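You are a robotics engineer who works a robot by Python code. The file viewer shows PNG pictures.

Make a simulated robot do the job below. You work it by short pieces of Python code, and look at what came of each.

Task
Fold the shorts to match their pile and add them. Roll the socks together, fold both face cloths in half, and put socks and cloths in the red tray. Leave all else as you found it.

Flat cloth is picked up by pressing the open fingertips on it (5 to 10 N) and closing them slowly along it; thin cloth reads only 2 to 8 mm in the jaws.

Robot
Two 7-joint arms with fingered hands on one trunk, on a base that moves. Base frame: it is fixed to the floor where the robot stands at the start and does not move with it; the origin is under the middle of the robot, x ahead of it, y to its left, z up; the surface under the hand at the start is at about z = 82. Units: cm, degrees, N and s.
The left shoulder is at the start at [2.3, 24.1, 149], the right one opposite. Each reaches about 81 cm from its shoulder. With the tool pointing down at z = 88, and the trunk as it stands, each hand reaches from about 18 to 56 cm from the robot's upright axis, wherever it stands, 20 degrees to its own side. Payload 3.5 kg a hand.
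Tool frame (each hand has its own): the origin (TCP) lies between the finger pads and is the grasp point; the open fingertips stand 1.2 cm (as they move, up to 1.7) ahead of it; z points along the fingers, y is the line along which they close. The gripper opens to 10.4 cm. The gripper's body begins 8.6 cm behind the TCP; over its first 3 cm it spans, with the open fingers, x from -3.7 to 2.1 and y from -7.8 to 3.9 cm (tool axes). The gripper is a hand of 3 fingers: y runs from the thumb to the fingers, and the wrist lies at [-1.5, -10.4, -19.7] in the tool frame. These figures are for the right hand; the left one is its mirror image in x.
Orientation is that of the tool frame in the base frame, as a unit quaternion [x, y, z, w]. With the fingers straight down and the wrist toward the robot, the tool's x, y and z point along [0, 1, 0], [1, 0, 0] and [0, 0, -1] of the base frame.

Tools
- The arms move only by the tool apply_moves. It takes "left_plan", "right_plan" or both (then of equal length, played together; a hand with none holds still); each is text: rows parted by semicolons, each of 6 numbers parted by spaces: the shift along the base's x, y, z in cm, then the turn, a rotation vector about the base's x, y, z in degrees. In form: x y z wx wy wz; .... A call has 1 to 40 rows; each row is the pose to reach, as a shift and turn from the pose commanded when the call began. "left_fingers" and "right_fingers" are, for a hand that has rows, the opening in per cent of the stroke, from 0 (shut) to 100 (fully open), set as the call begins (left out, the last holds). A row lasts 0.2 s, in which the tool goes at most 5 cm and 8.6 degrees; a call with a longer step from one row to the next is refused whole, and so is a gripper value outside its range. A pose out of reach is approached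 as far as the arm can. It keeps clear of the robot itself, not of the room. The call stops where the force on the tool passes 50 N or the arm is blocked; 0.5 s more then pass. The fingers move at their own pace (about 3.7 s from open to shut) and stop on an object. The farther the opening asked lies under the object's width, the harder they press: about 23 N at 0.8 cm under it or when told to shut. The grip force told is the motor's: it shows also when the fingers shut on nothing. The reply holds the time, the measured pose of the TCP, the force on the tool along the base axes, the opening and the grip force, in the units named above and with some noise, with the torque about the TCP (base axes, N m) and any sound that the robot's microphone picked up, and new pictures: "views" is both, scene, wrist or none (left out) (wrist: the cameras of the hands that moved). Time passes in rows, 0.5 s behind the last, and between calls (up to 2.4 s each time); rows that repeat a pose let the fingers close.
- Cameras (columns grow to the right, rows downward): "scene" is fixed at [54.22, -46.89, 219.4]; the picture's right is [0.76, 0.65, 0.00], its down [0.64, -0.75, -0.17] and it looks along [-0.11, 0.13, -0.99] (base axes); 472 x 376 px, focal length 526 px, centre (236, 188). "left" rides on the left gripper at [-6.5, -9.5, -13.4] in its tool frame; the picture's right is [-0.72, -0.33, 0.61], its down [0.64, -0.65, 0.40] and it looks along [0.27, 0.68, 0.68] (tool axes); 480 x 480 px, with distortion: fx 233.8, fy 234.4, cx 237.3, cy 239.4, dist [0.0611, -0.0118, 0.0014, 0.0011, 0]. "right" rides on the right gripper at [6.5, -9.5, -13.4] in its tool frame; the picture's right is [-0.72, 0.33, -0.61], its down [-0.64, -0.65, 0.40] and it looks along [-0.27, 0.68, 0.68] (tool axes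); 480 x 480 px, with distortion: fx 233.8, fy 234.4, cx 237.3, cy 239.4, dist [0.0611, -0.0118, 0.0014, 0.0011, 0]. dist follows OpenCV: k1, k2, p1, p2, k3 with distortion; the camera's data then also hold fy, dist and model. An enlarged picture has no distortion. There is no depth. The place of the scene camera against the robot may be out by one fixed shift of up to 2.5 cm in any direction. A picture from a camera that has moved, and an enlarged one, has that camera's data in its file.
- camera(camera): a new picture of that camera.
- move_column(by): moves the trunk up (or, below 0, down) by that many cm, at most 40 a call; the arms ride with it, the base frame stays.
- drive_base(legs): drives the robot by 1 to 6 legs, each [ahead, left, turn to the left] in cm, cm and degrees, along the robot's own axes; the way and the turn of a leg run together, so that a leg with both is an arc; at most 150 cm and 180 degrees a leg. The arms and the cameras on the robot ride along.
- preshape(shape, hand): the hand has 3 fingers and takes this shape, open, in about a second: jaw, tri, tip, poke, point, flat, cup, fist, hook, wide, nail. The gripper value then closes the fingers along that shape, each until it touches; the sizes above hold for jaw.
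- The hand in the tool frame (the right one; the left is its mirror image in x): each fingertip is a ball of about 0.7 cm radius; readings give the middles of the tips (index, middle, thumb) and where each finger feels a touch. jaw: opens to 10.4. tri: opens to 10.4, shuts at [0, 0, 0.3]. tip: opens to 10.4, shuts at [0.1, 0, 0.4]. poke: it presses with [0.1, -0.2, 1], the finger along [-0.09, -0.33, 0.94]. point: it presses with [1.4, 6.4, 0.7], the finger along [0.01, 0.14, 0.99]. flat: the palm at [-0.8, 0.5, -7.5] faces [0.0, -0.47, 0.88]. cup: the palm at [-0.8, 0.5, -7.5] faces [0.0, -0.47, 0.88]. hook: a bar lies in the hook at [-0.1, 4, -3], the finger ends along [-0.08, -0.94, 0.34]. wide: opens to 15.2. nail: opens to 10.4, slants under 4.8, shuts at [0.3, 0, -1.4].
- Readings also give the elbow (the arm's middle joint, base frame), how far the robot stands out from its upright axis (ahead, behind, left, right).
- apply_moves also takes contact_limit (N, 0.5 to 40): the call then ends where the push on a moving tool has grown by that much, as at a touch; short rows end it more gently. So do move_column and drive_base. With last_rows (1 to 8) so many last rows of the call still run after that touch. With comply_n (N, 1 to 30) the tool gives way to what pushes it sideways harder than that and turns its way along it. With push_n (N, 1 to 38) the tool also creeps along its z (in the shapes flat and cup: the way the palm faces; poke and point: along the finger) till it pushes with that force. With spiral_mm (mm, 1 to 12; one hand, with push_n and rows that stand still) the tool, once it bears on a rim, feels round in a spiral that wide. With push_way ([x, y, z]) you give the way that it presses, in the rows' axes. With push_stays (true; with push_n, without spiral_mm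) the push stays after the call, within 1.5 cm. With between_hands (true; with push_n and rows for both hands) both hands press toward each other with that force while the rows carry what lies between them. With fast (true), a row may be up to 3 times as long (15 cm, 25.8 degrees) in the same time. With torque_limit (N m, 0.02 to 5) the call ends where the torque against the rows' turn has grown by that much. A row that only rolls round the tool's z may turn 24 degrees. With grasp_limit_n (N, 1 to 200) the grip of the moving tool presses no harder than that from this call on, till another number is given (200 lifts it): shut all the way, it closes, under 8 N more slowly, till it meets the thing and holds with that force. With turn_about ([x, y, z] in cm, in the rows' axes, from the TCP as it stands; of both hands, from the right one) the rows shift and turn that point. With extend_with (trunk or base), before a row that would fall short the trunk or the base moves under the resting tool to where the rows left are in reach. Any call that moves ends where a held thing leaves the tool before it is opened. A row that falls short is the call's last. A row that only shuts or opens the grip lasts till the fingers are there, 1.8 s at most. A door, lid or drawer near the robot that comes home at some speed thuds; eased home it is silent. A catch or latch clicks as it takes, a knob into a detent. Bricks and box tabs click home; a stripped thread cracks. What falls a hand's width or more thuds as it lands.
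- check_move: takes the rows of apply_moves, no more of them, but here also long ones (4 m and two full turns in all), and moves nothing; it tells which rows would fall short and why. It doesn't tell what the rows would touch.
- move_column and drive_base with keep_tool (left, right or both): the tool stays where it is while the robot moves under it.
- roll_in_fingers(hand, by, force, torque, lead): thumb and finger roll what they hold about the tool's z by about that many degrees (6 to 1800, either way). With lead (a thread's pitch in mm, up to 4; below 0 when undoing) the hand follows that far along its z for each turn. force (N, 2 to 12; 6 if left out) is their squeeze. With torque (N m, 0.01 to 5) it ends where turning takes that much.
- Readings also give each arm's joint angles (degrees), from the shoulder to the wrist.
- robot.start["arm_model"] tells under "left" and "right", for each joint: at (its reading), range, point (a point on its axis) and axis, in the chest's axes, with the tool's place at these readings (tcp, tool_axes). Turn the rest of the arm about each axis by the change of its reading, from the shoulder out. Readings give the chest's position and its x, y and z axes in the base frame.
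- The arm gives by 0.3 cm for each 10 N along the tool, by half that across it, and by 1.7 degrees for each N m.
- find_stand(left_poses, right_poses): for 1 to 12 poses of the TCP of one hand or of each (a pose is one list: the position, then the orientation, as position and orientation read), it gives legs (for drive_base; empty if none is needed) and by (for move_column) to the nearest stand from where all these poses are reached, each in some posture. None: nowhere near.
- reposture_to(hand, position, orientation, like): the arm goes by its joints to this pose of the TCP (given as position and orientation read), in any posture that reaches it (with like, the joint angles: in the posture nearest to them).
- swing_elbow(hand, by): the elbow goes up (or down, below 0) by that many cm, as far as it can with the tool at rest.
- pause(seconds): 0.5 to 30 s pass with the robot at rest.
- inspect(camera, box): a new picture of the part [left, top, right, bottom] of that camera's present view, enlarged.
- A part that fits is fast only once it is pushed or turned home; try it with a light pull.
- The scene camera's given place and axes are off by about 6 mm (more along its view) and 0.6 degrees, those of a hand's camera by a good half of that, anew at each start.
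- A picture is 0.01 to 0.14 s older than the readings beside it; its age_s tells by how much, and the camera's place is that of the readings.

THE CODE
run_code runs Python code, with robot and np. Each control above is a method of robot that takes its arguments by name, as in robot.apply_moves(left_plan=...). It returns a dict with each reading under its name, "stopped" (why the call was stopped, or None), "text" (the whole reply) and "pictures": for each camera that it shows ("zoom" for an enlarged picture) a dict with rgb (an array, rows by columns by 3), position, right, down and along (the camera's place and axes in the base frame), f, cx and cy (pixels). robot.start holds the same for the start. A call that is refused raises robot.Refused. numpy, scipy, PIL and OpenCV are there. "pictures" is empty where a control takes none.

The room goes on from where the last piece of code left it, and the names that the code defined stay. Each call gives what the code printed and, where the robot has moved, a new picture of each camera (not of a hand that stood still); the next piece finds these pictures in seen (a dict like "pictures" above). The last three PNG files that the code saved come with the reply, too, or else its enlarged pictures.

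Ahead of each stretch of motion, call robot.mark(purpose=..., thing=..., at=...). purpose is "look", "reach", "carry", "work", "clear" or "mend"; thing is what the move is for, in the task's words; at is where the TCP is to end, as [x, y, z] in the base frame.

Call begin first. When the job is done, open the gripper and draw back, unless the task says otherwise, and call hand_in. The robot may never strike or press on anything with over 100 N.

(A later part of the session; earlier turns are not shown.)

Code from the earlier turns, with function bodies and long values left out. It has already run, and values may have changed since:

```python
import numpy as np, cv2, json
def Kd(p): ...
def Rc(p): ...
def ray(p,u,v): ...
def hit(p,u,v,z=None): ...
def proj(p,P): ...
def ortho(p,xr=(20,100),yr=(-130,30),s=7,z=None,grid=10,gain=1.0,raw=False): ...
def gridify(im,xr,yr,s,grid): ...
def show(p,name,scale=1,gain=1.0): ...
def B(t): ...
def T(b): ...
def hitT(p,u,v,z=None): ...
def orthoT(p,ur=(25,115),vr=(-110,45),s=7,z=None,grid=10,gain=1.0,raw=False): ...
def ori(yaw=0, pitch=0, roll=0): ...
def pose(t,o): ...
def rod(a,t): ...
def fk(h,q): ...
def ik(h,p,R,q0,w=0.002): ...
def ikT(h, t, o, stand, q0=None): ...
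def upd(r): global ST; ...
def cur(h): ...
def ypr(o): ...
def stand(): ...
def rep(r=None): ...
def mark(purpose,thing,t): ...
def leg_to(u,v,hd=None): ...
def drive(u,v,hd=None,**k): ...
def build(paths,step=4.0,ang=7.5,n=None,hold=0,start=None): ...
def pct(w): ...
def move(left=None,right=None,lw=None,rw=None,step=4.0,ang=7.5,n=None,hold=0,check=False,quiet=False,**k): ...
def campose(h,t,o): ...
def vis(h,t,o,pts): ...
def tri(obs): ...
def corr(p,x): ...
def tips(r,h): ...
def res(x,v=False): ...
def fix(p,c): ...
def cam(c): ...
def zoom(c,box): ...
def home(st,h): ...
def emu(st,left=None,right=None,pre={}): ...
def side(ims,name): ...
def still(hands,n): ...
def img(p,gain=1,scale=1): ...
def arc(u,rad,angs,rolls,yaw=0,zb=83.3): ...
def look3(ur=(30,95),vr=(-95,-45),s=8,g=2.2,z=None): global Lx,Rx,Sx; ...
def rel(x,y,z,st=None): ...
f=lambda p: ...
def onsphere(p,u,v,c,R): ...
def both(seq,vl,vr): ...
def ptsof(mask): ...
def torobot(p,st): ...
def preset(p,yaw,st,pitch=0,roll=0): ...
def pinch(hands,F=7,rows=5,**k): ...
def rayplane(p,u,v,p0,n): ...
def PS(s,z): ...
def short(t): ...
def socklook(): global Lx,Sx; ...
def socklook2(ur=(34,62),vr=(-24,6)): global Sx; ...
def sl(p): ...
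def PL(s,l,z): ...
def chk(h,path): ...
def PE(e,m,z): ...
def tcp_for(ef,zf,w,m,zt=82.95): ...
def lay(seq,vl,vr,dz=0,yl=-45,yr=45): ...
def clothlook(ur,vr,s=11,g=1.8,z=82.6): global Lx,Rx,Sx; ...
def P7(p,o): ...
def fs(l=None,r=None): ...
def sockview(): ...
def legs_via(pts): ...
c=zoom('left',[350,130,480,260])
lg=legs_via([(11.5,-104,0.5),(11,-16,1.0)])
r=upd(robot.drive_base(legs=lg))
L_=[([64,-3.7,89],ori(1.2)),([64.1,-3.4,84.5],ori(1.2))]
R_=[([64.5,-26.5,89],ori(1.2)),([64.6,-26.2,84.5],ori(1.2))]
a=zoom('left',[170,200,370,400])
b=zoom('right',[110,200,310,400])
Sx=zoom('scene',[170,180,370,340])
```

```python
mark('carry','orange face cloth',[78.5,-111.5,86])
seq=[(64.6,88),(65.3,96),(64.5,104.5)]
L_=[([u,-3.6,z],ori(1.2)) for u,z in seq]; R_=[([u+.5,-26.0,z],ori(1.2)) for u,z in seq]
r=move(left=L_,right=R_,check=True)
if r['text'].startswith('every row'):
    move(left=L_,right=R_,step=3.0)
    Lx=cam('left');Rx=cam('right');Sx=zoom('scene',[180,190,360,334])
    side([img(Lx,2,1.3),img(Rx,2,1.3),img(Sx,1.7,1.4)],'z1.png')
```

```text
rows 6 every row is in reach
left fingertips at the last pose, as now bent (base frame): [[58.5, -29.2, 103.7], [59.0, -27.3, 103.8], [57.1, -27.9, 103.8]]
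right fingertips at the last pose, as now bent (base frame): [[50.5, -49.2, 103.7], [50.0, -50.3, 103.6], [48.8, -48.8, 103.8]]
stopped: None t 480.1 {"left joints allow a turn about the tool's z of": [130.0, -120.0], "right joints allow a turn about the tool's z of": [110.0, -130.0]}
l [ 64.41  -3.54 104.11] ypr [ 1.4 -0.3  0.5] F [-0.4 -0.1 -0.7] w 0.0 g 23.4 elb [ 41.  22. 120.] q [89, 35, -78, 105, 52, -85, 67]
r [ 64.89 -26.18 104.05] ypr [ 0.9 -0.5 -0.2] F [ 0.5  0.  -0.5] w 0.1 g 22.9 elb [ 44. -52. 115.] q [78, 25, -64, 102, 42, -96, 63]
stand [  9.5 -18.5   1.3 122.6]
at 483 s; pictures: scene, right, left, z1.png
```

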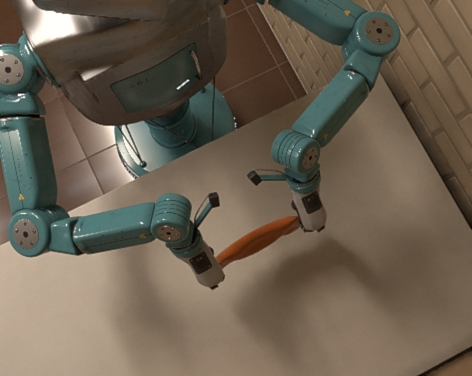

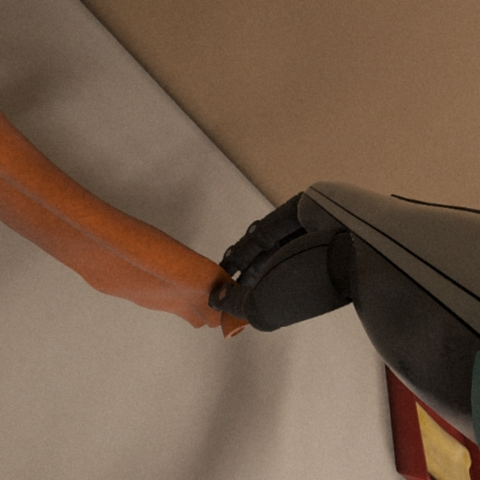

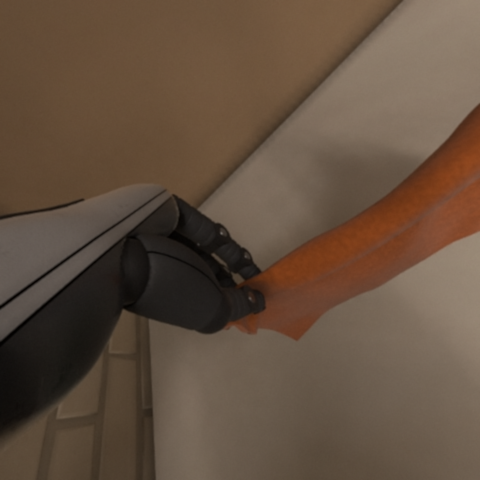

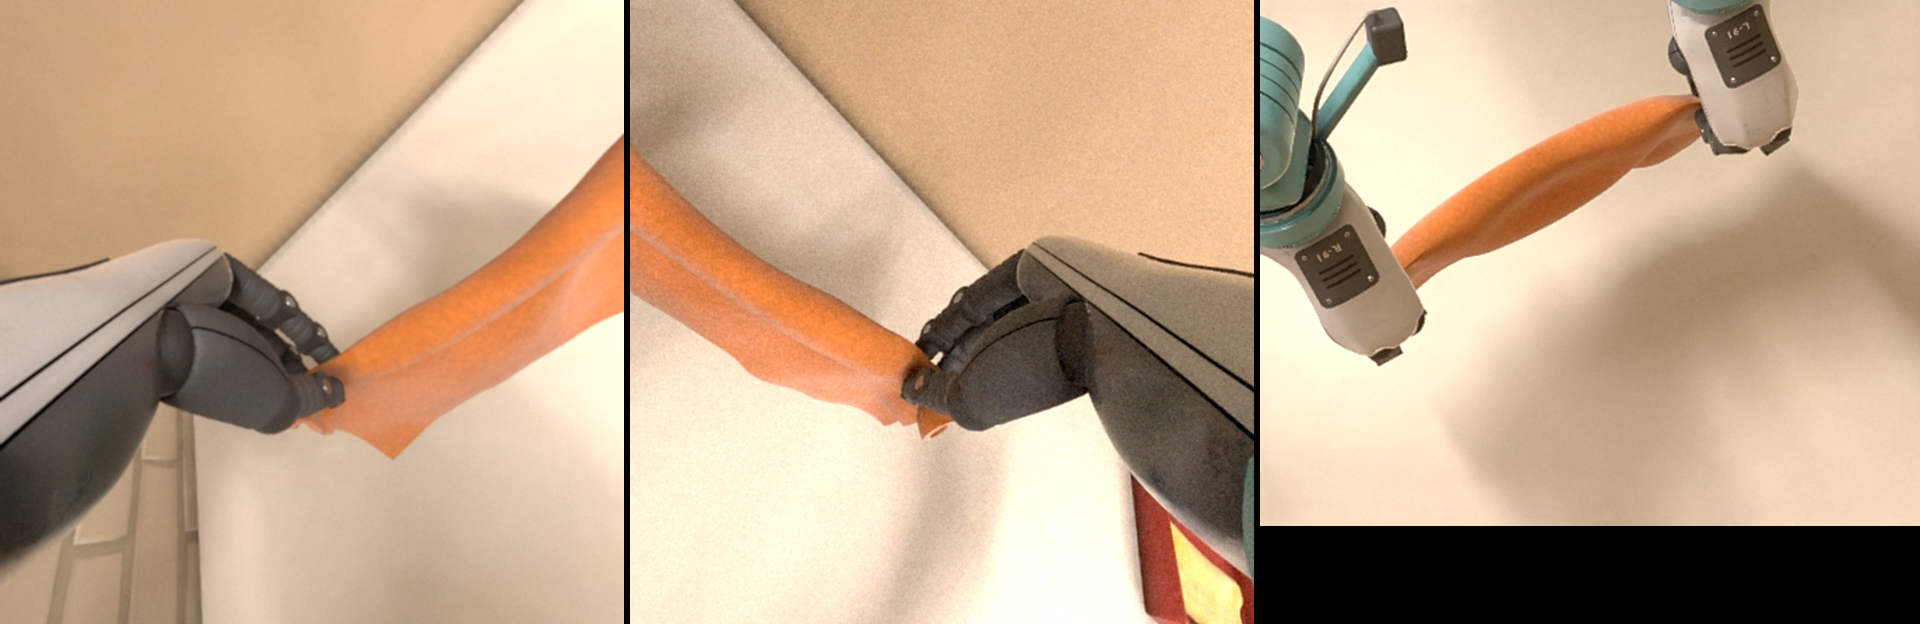

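```python
a=zoom('left',[220,260,360,400]); b=zoom('right',[140,250,280,390]); c=zoom('scene',[265,190,335,246])
side([img(a,2,1.2),img(b,1.8,1.2),img(c,1.7,1.4)],'z1.png')
print([hitT(Lx,302,353,z).round(1) for z in (91,93)],[hitT(Rx,197,327,z).round(1) for z in (91,93)],[hitT(Rx,100,290,z).round(1) for z in (91,93)])
```

```text
[array([62.2, -0. , 91. ]), array([61.7, -0.8, 93. ])] [array([ 66.4, -30.6,  91. ]), array([ 65.5, -29.8,  93. ])] [array([ 63.6, -19.6,  91. ]), array([ 63. , -19.7,  93. ])]
at 483 s; pictures: z1.png
```

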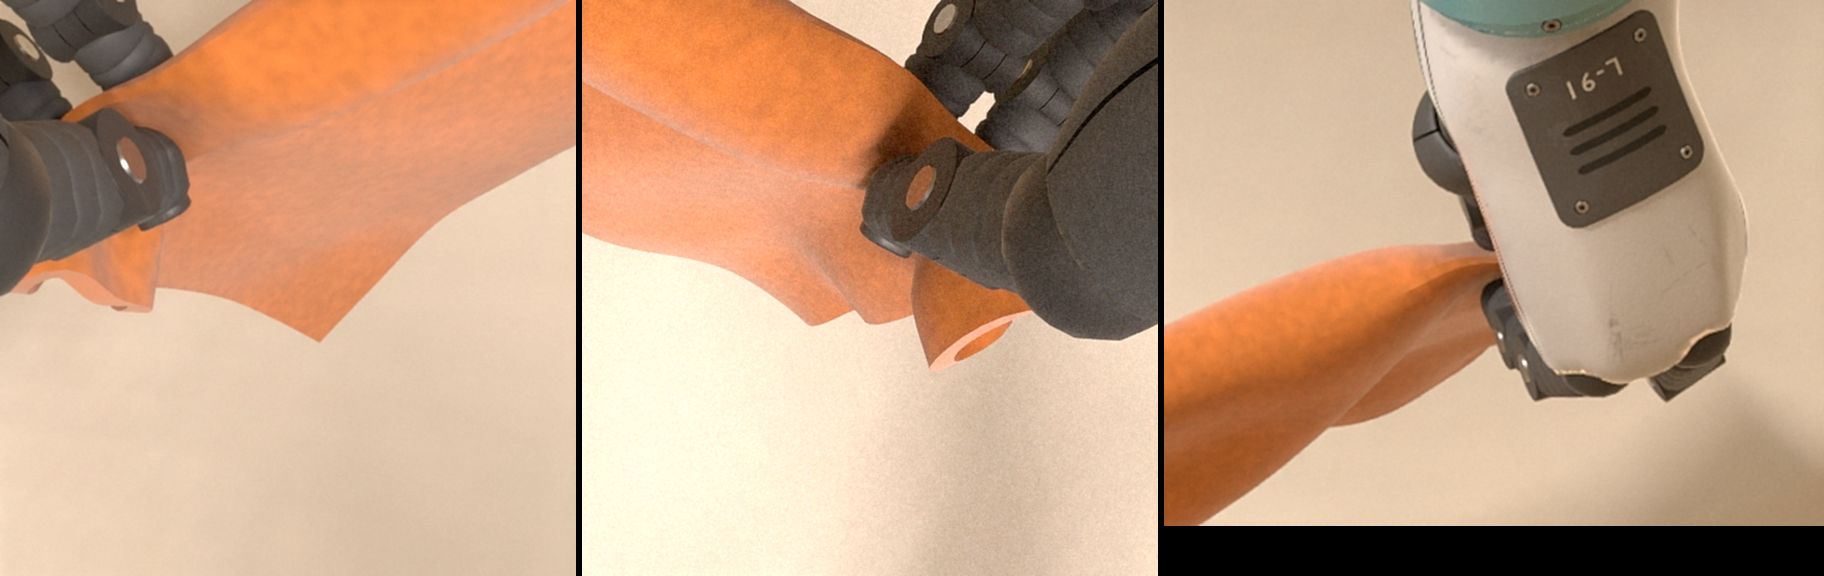

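```python
mark('mend','orange face cloth',[64.7,-14.8,104.5])
seq=[(65,98.5),(67.5,95),(71.5,91.5),(75.3,89.3),(75,94),(71.5,100),(64.5,104.5)]
L_=[([u,-3.55,z],ori(1.2)) for u,z in seq]; R_=[([u+.5,-26.1,z],ori(1.2)) for u,z in seq]
r=move(left=L_,right=R_,check=True)
if r['text'].startswith('every row'):
    move(left=L_,right=R_,step=2.4)
    Lx=cam('left');Rx=cam('right')
    a=zoom('left',[220,260,360,400]); b=zoom('right',[140,250,280,390]); c=zoom('scene',[200,190,340,302])
    side([img(a,2,1.2),img(b,1.8,1.2),img(c,1.7,1.4)],'z1.png')
```

```text
rows 10 every row is in reach
left fingertips at the last pose, as now bent (base frame): [[58.5, -29.3, 104.1], [59.1, -27.3, 104.2], [57.2, -28.0, 104.2]]
right fingertips at the last pose, as now bent (base frame): [[50.8, -48.5, 104.1], [50.1, -50.3, 104.1], [49.0, -48.5, 104.2]]
stopped: None t 487.6 {"left joints allow a turn about the tool's z of": [130.0, -120.0], "right joints allow a turn about the tool's z of": [110.0, -130.0]}
l [ 64.5   -3.56 104.52] ypr [ 1.4  0.1 -0.3] F [-0.1 -0.  -0.6] w 0.0 g 23.4 elb [ 40.  22. 120.] q [90, 36, -78, 105, 52, -84, 67]
r [ 65.01 -26.04 104.57] ypr [1.5 0.2 0. ] F [ 0.8 -0.6 -1.2] w 0.1 g 22.4 elb [ 44. -52. 115.] q [79, 25, -64, 102, 42, -96, 63]
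stand [  9.5 -18.5   1.3 122.6]
at 490 s; pictures: scene, right, left, z1.png
```

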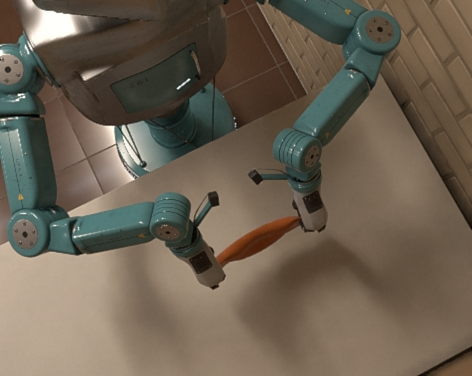

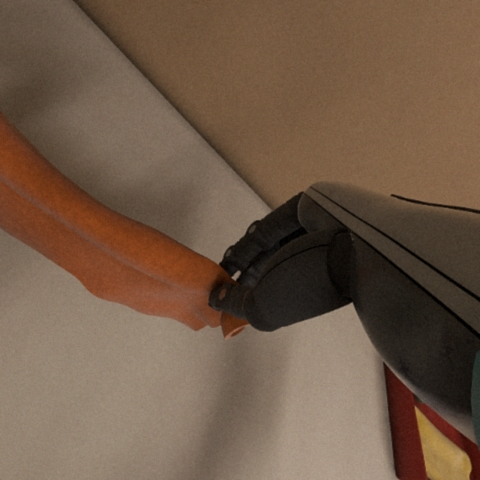

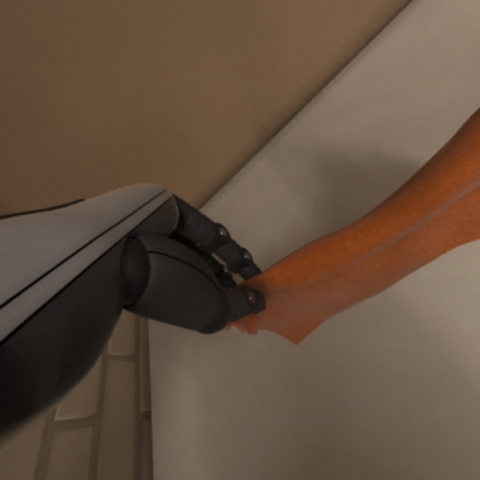

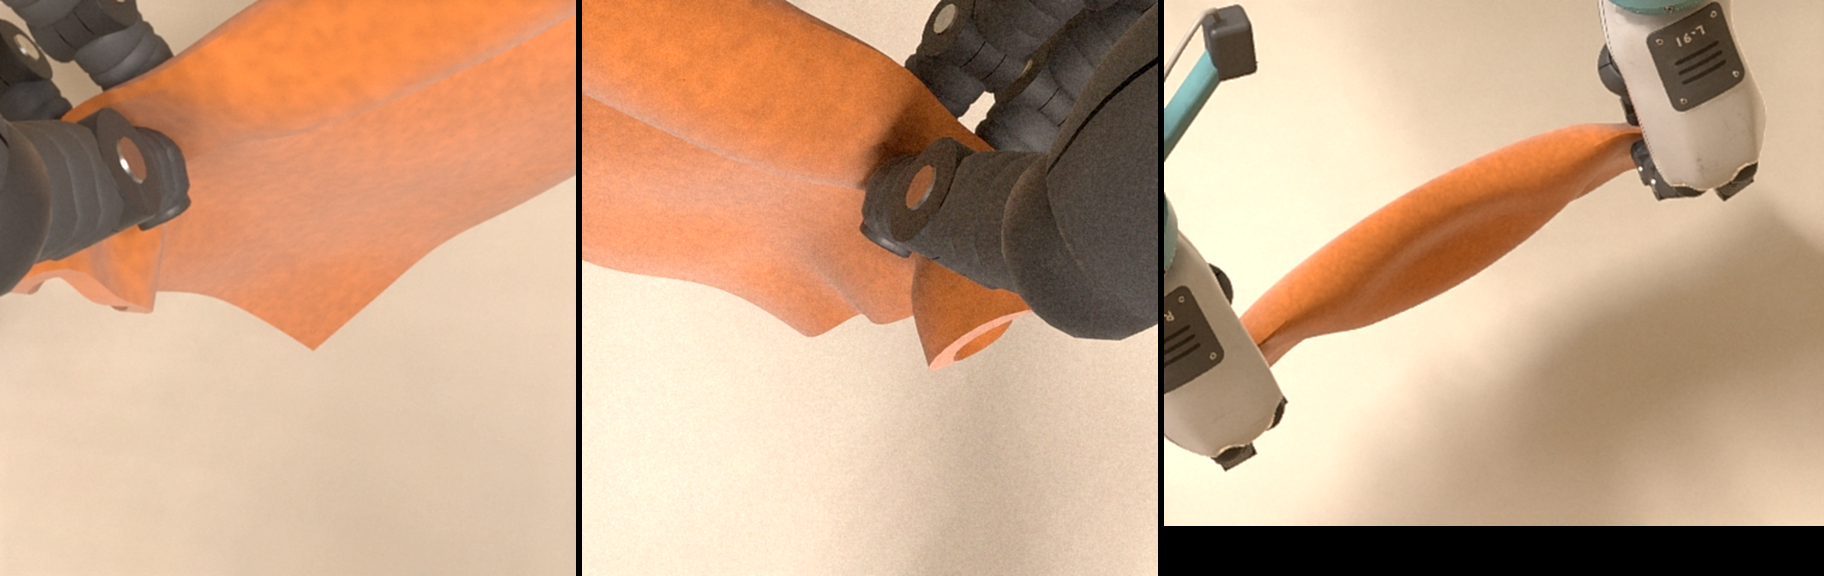

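```python
mark('carry','orange face cloth',[79,-111.4,86.3])
lg=legs_via([(11,-108,0),(18.8,-112.5,0)]); print(lg)
r=upd(robot.drive_base(legs=lg)); rep(r)
Lx=cam('left');Rx=cam('right')
side([img(Lx,2,1.3),img(Rx,2,1.3)],'z1.png')
side([orthoT(p,ur=(66,110),vr=(-138,-86),s=12,gain=1.8,grid=5,z=84) for p in (Lx,Rx)],'z2.png')
```

```text
[[0.45, -89.5, -1.3], [7.8, -4.5, 0.0]]
stopped: None t 496.1 {}
l [ 74.55 -99.39 104.53] ypr [ 0.1  0.1 -0.3] F [-0.4  0.3 -0.2] w 0.0 g 22.8 elb [ 51. -73. 120.] q [90, 36, -78, 105, 52, -84, 67]
r [  74.56 -121.87  104.58] ypr [0.3 0.2 0. ] F [ 0.2 -0.7 -1.6] w 0.1 g 23.0 elb [  53. -147.  115.] q [79, 25, -64, 102, 42, -96, 63]
stand [  19.2 -113.1    0.5  122.6]
at 498 s; pictures: scene, right, left, z1.png, z2.png
```

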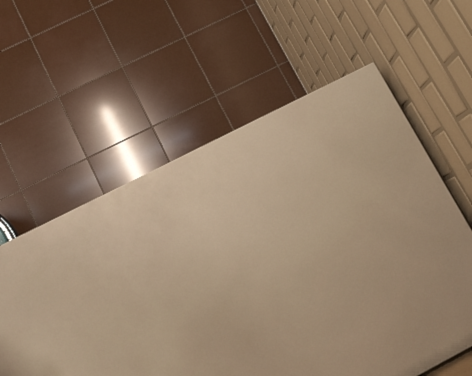

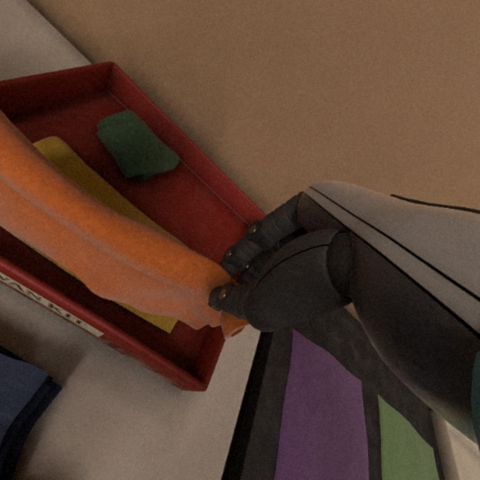

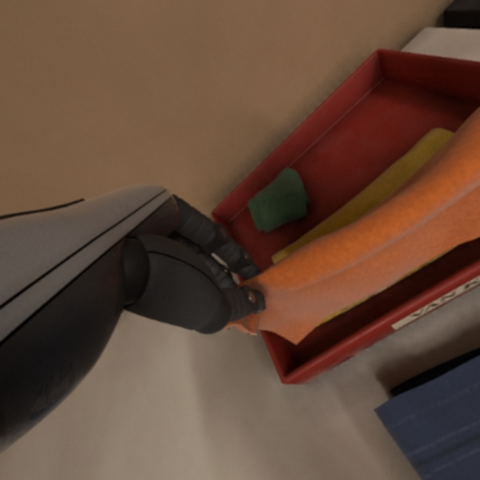

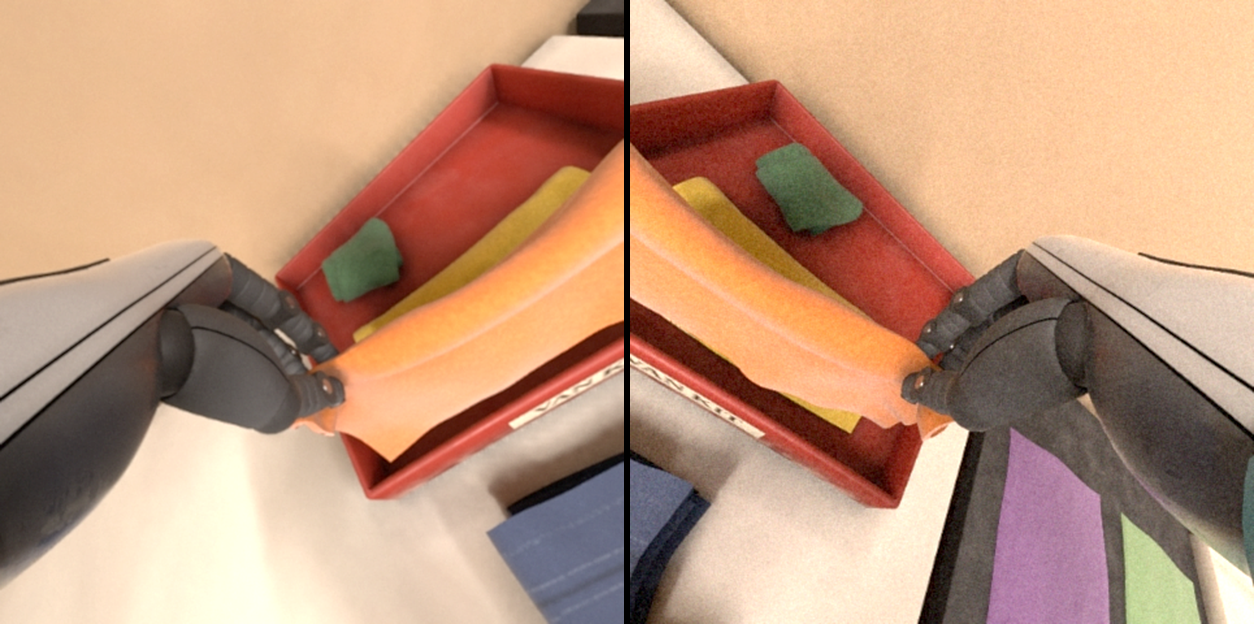

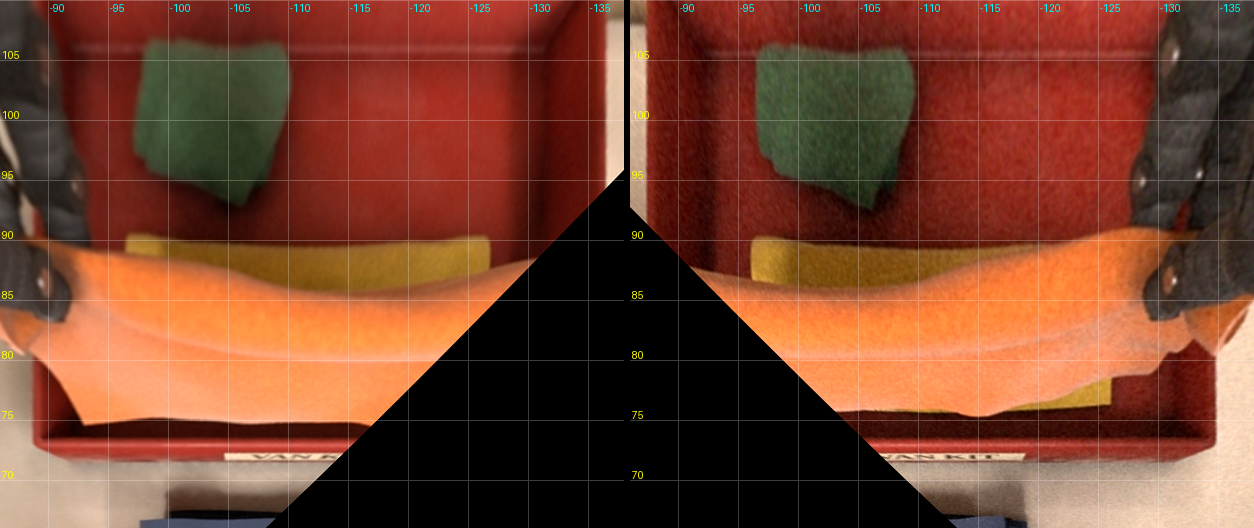

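```python
seq=[(84,103,8),(91.5,100,15),(92.6,97.3,16),(90.5,95.8,14),(86,93.4,9),(82,90.2,4),(79.6,87.2,0)]
L_=[([u,-100.1,z],ori(0,p)) for u,z,p in seq]; R_=[([u-.3,-122.7,z],ori(0,p)) for u,z,p in seq]
r=move(left=L_,right=R_,check=True)
if r['text'].startswith('every row'):
    mark('carry','orange face cloth',[79.3,-111.4,86.3])
    move(left=L_,right=R_,step=2.3)
    Lx=cam('left');Rx=cam('right')
    side([img(Lx,2,1.3),img(Rx,2,1.3)],'z1.png')
    side([orthoT(p,ur=(68,102),vr=(-135,-88),s=14,gain=1.8,grid=5,z=84.6) for p in (Lx,Rx)],'z2.png')
```

```text
rows 10 every row is in reach
left fingertips at the last pose, as now bent (base frame): [[35.2, -124.3, 86.8], [35.8, -122.3, 86.9], [33.9, -122.9, 86.9]]
right fingertips at the last pose, as now bent (base frame): [[26.7, -143.3, 86.8], [26.0, -145.1, 86.8], [24.9, -143.2, 86.9]]
stopped: None t 503.1 {"left joints allow a turn about the tool's z of": [90.0, -80.0], "right joints allow a turn about the tool's z of": [70.0, -90.0]}
l [  79.64 -100.15   87.18] ypr [-0.1 -0.2 -0.1] F [0.  0.2 0.4] w 0.0 g 22.8 elb [ 51. -78. 112.] q [74, 27, -85, 82, 38, -63, 65]
r [  79.36 -122.75   87.15] ypr [ 0.  -0.1 -0.1] F [ 0.4 -0.3 -0.5] w 0.1 g 22.9 elb [  51. -145.  108.] q [65, 22, -71, 81, 29, -70, 60]
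stand [  19.3 -113.1    0.5  122.6]
at 503 s; pictures: scene, right, left, z1.png, z2.png
```

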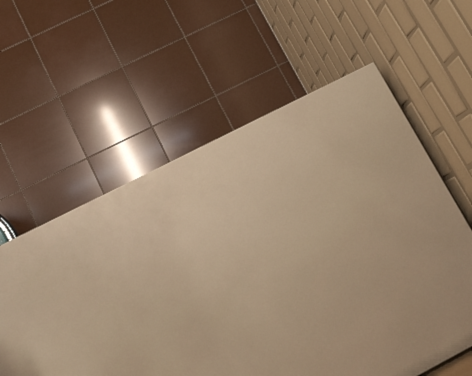

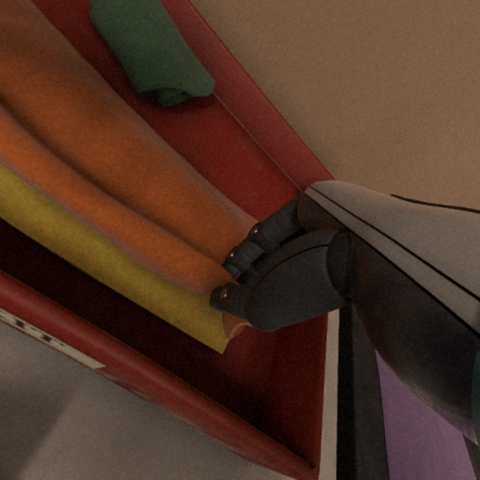

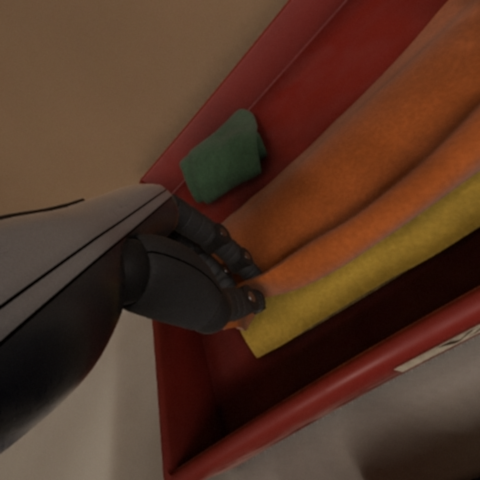

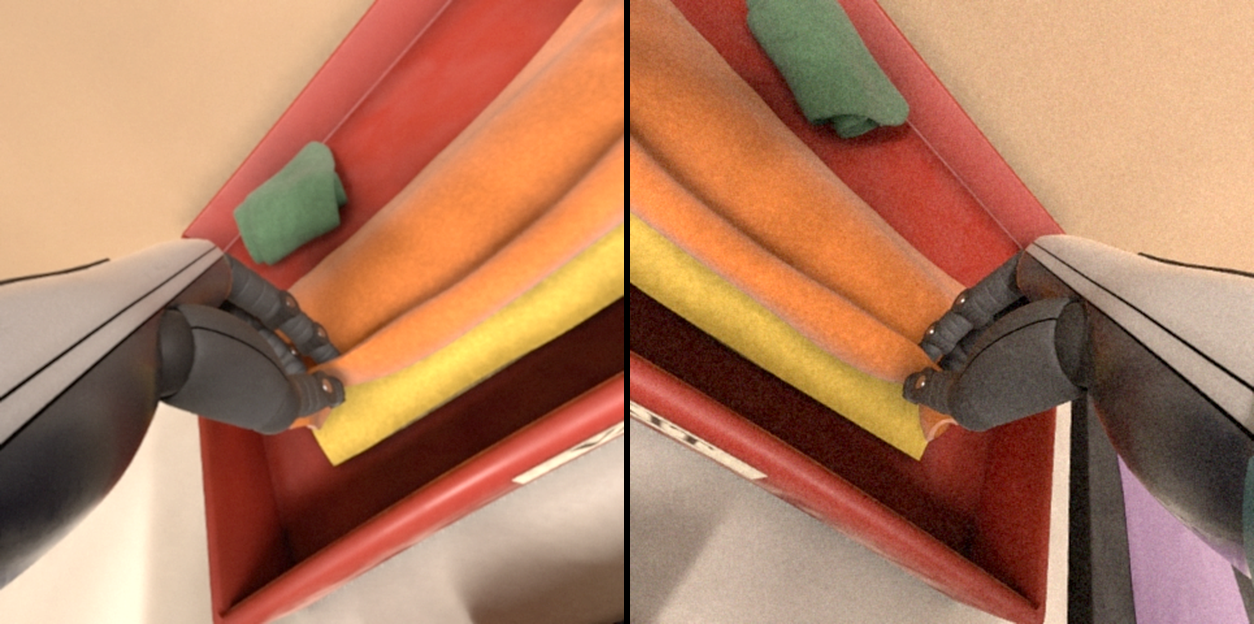

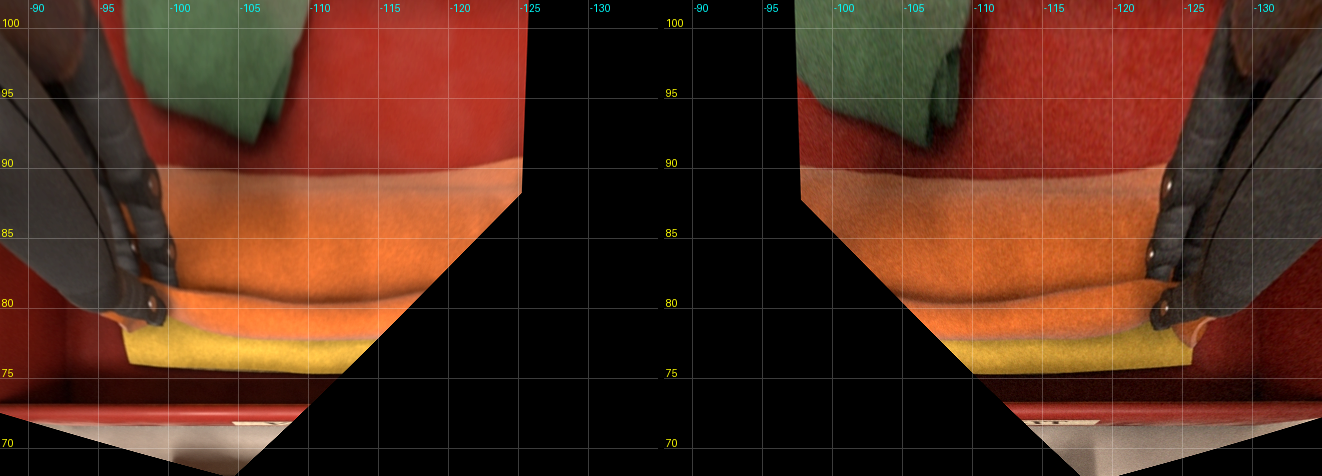

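```python
move(left=[([79.0,-100.1,86.1],ori(0))],right=[([78.8,-122.7,86.1],ori(0))],quiet=True)
mark('clear','orange face cloth',[72,-111.4,99])
r=upd(robot.apply_moves(**still(['left','right'],3),left_fingers=pct(3.5),right_fingers=pct(3.5))); rep(r)
L_=[([78.8,-100,89.5],ori(0)),([77.5,-99.5,94],ori(0)),([72,-98.5,99],ori(0))]; R_=[([78.6,-122.8,89.5],ori(0)),([77.5,-123.3,94],ori(0)),([72,-124.3,99],ori(0))]
move(left=L_,right=R_,step=3.0)
Lx=cam('left');Rx=cam('right')
side([img(Lx,2,1.3),img(Rx,2,1.3)],'z1.png')
side([orthoT(p,ur=(70,110),vr=(-135,-88),s=16,gain=1.8,grid=5,z=84.6) for p in (Lx,Rx)],'z2.png')
```

```text
stopped: None t 505.9 {'left_mean force': [0.1, -0.13, 0.55], 'right_mean force': [0.77, 0.03, -0.46], "left joints allow a turn about the tool's z of": [90.0, -80.0], "right joints allow a turn about the tool's z of": [80.0, -90.0]}
l [  79.04 -100.07   86.12] ypr [0.3 0.1 0.3] F [ 0.1 -0.1  0.7] w 3.53 g 0.0 elb [ 51. -78. 111.] q [73, 27, -86, 83, 36, -63, 67]
r [  78.74 -122.77   86.13] ypr [ 0.  -0.1 -0.1] F [ 0.4  0.3 -0.8] w 3.63 g 0.1 elb [  50. -146.  107.] q [63, 22, -71, 82, 28, -70, 60]
stand [  19.3 -113.1    0.5  122.6]
stopped: None t 507.6 {"left joints allow a turn about the tool's z of": [160.0, -130.0], "right joints allow a turn about the tool's z of": [140.0, -160.0]}
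l [ 71.98 -98.49  98.97] ypr [-0.1  0.4 -0.4] F [-0.   0.5 -0.3] w 3.5 g 0.1 elb [ 49. -72. 117.] q [82, 40, -79, 112, 45, -82, 71]
r [  72.03 -124.27   98.94] ypr [0.  0.3 0.4] F [ 1.3 -0.1 -0.7] w 3.6 g 0.0 elb [  50. -150.  111.] q [70, 32, -65, 110, 37, -92, 65]
stand [  19.3 -113.1    0.5  122.6]
at 508 s; pictures: scene, right, left, z1.png, z2.png
```

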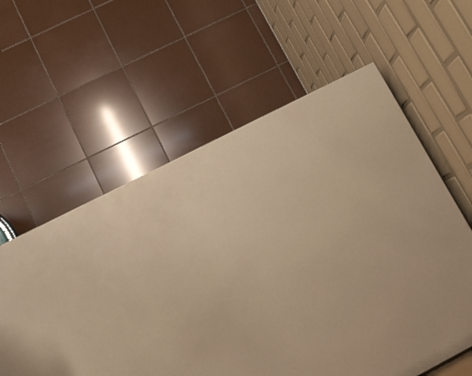

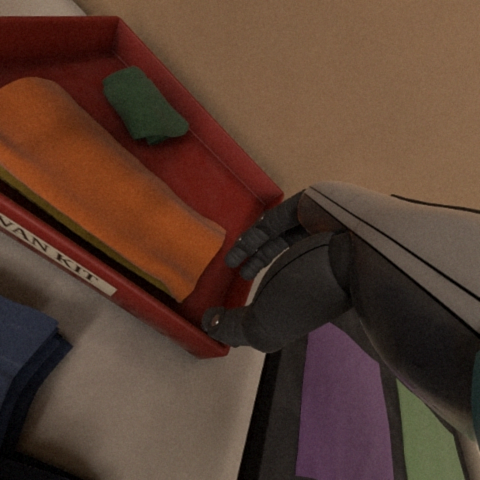

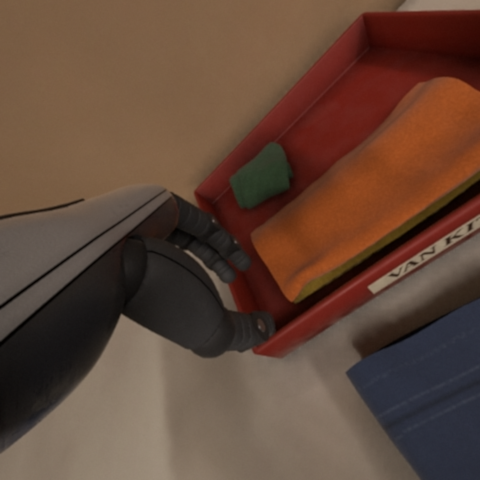

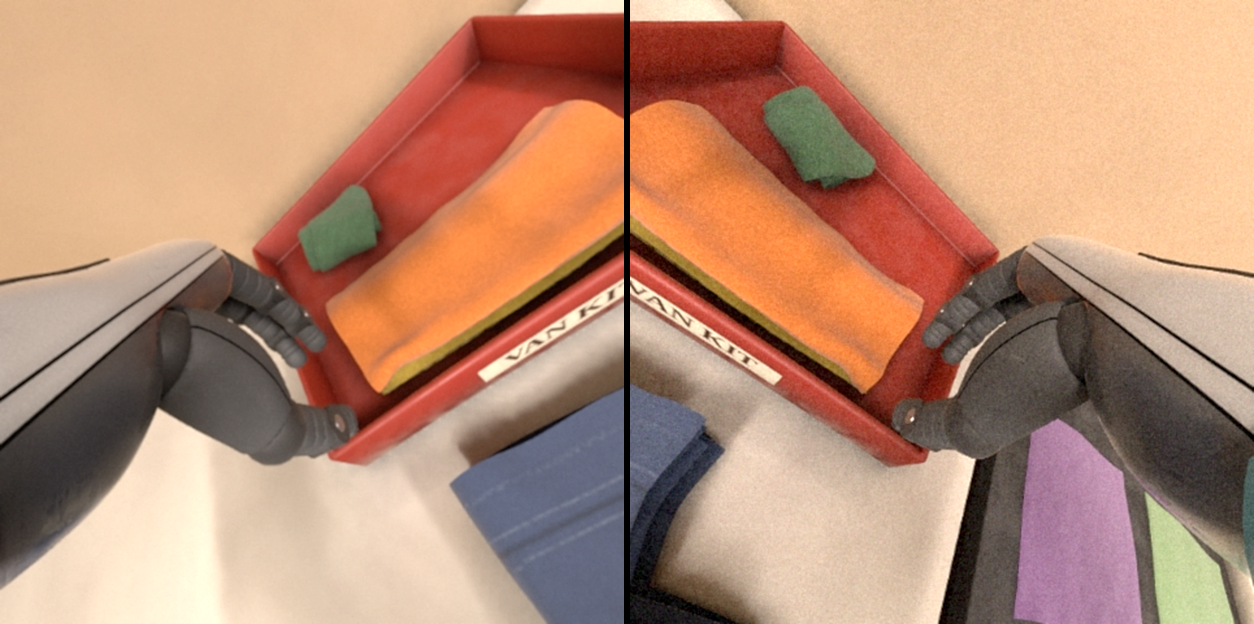

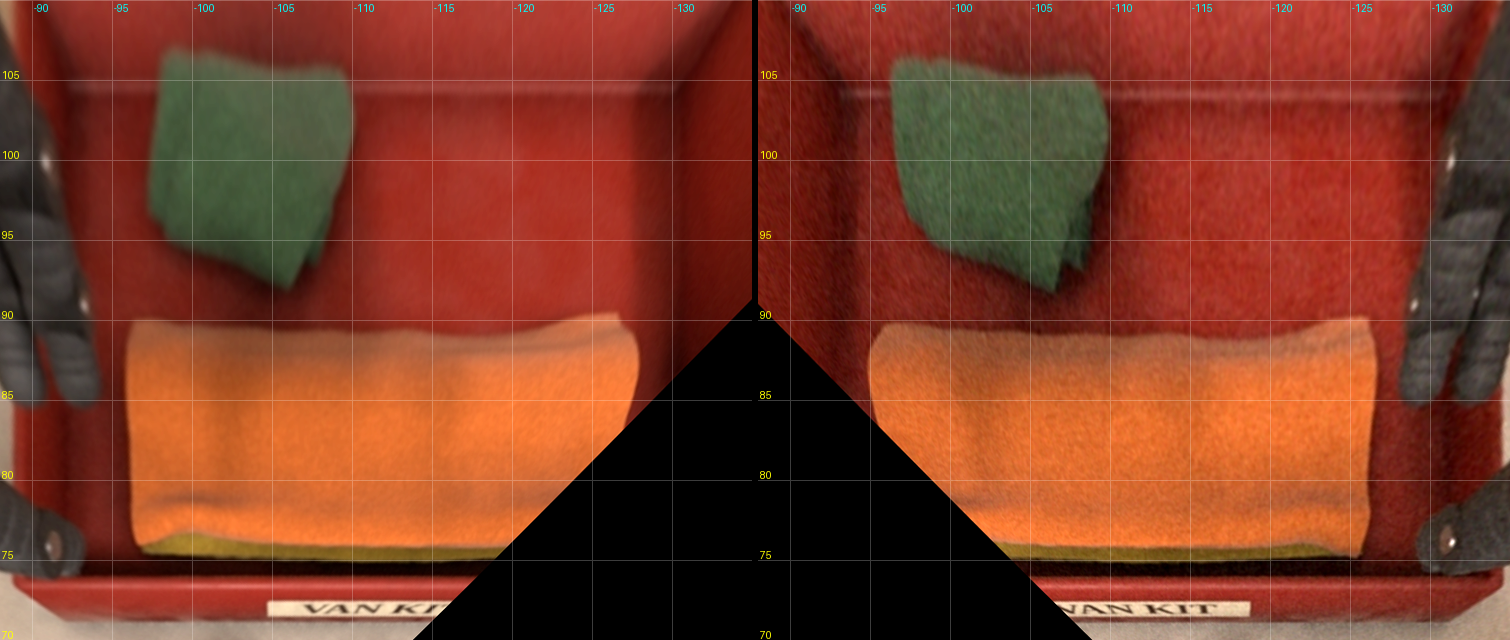

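```python
a=zoom('left',[225,130,405,310]); b=zoom('right',[70,130,250,310]); c=zoom('left',[380,50,480,150]); d=zoom('right',[0,55,100,155])
side([img(a,2.0,1.5),img(b,2.0,1.5)],'z1.png'); side([img(c,2.0,1.3),img(d,2.0,1.3)],'z2.png')
print('far right corner',tri([(Lx,419,83),(Rx,224,229)]))
print('far left corner',tri([(Lx,251,233),(Rx,54,82)]))
```

```text
far right corner (array([  88.67, -125.26,   86.13]), [0.03, 0.03])
far left corner (array([ 88.68, -96.91,  85.68]), [0.09, 0.09])
at 508 s; pictures: z1.png, z2.png
```

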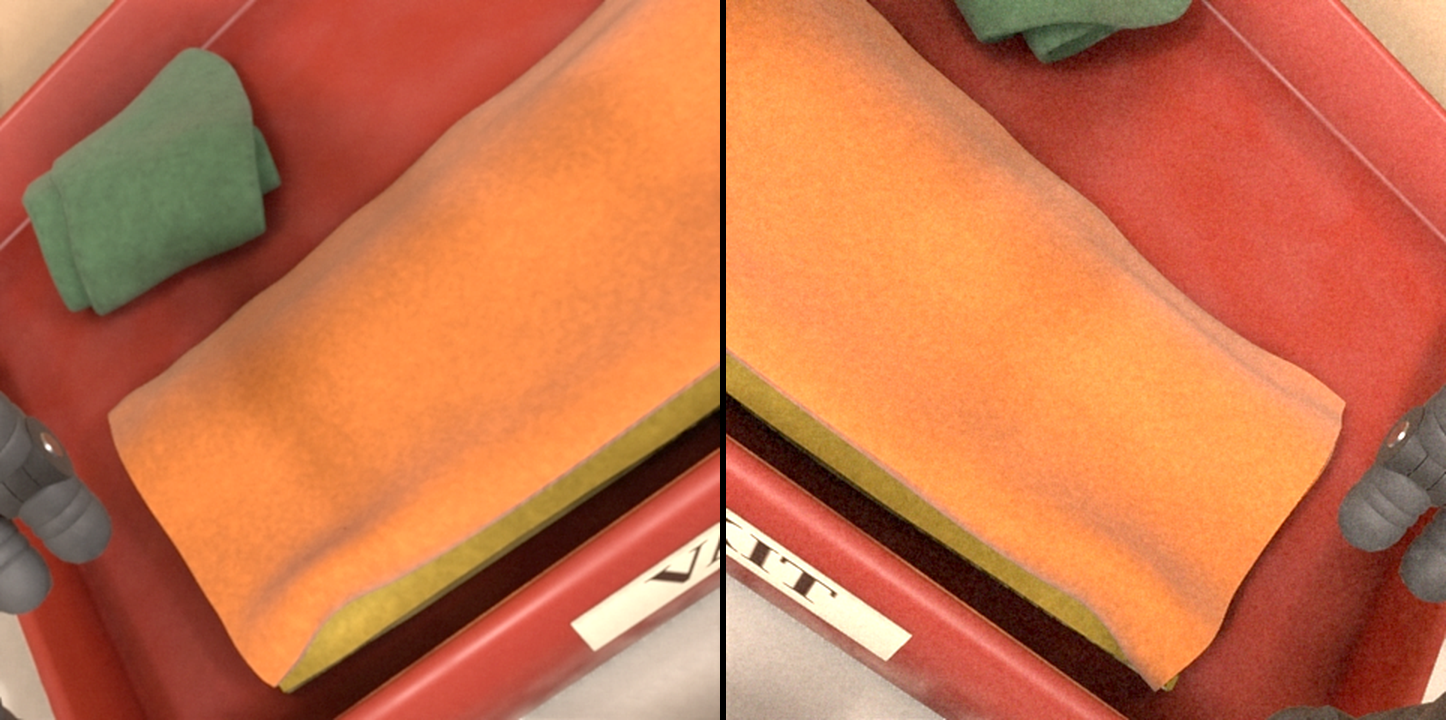

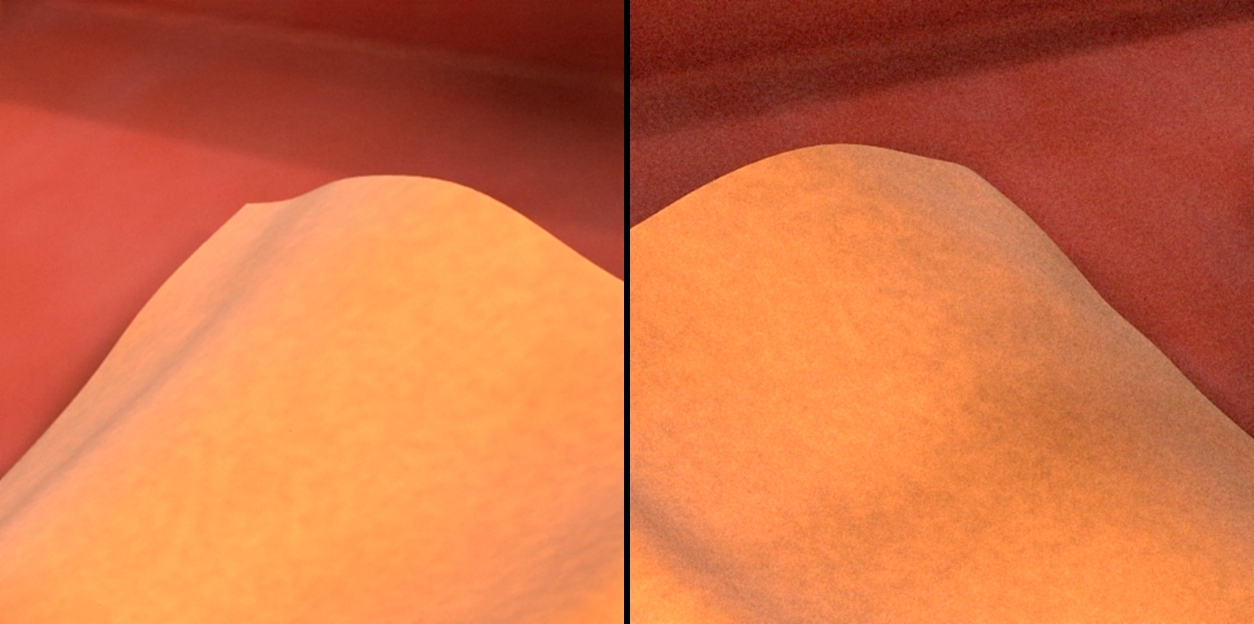

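```python
def hitv(p,x,y,v):
    a=hitT(p,x,y,80.); b=hitT(p,x,y,90.); t=(v-a[1])/(b[1]-a[1]); return (a+t*(b-a)).round(2)
print('orange right end',[hitv(c,x/1.3,y/1.3,-125.9) for x,y in ((247,204),(300,198),(340,180),(390,176),(450,183),(520,215),(620,280))])
print('orange left end',[hitv(d,(x-630)/1.3,y/1.3,-96.3) for x,y in ((965,167),(920,156),(845,144),(780,155),(700,190),(632,228))])
Ly=dict(Lx); Ly['position']=np.array(Lx['position'])+B(np.array([0.99,-1.45,-1.95]))
Ry=dict(Rx); Ry['position']=np.array(Rx['position'])+B(np.array([0.94,1.65,-1.93]))
print('yellow right end',[hitv(Ly,x,y,-126.2) for x,y in ((415,82),(424,79),(440,83),(460,93),(479,98))])
print('yellow left end',[hitv(Ry,x,y,-96.3) for x,y in ((66,83),(57,81),(40,86),(20,97),(1,101))])
```

```text
orange right end [array([  89.5 , -125.9 ,   85.38]), array([  88.19, -125.9 ,   85.85]), array([  87.23, -125.9 ,   86.48]), array([  86.16, -125.9 ,   86.82]), array([  84.96, -125.9 ,   86.94]), array([  83.66, -125.9 ,   86.6 ]), array([  81.89, -125.9 ,   85.73])]
orange left end [array([ 89.34, -96.3 ,  84.93]), array([ 88.22, -96.3 ,  85.46]), array([ 86.53, -96.3 ,  86.13]), array([ 85.21, -96.3 ,  86.2 ]), array([ 83.69, -96.3 ,  85.84]), array([ 82.46, -96.3 ,  85.37])]
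yellow right end [array([  89.59, -126.2 ,   84.88]), array([  88.28, -126.2 ,   85.56]), array([  86.27, -126.2 ,   85.45]), array([  84.01, -126.2 ,   84.7 ]), array([  82.08, -126.2 ,   84.59])]
yellow left end [array([ 90.06, -96.3 ,  84.46]), array([ 88.69, -96.3 ,  85.04]), array([ 86.46, -96.3 ,  84.87]), array([ 84.11, -96.3 ,  84.  ]), array([ 82.1 , -96.3 ,  84.07])]
at 508 s; pictures: none, as the robot has not moved
```

```python
L_=[([74,-88,98],ori(-32)),([76.5,-78,95.5],ori(-60))]; R_=[([68,-127,101],ori(10)),([64,-130,103],ori(22))]
r=move(left=L_,right=R_,check=True)
if r['text'].startswith('every row'):
    mark('clear','face cloths and socks in the red tray',[76.5,-78,95.5])
    move(left=L_,right=R_,lw=10.4,rw=10.4,hold=1)
    Lx=cam('left');Rx=cam('right')
    uv=proj(Lx,B(np.array([83.5,-96.3,84.8]))); print(uv)
    x,y=[int(t) for t in np.ravel(uv)[:2]]
    a=zoom('left',[max(0,x-65),max(0,y-65),min(480,x+65),min(480,y+65)])
    side([img(Lx,2,1.3),img(Rx,2,1.3)],'z1.png'); side([img(a,2.3,2.2)],'z2.png')
```

```text
rows 8 every row is in reach
left fingertips at the last pose, as now bent (base frame): [[40.1, -104.1, 95.1], [41.8, -103.9, 95.1], [40.1, -99.0, 95.2]]
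right fingertips at the last pose, as now bent (base frame): [[11.4, -144.1, 102.6], [11.4, -145.8, 102.6], [6.3, -144.6, 102.7]]
stopped: None t 510.0 {"left joints allow a turn about the tool's z of": [30.0, -190.0], "right joints allow a turn about the tool's z of": [120.0, -210.0]}
l [ 76.49 -78.07  95.5 ] ypr [-60.   -0.3   0.4] F [-0.   0.1  0.4] w 10.3 g 0.0 elb [ 45. -66. 117.] q [77, 53, -71, 65, 108, -66, -57]
r [  63.98 -130.    103.01] ypr [21.7 -0.1  0.1] F [ 0.  -0.9 -1.2] w 10.1 g 0.0 elb [  44. -160.  115.] q [69, 53, -58, 131, 56, -83, 48]
stand [  19.3 -113.1    0.5  122.7]
[257.37907178 194.16117516]
at 510 s; pictures: scene, right, left, z1.png, z2.png
```

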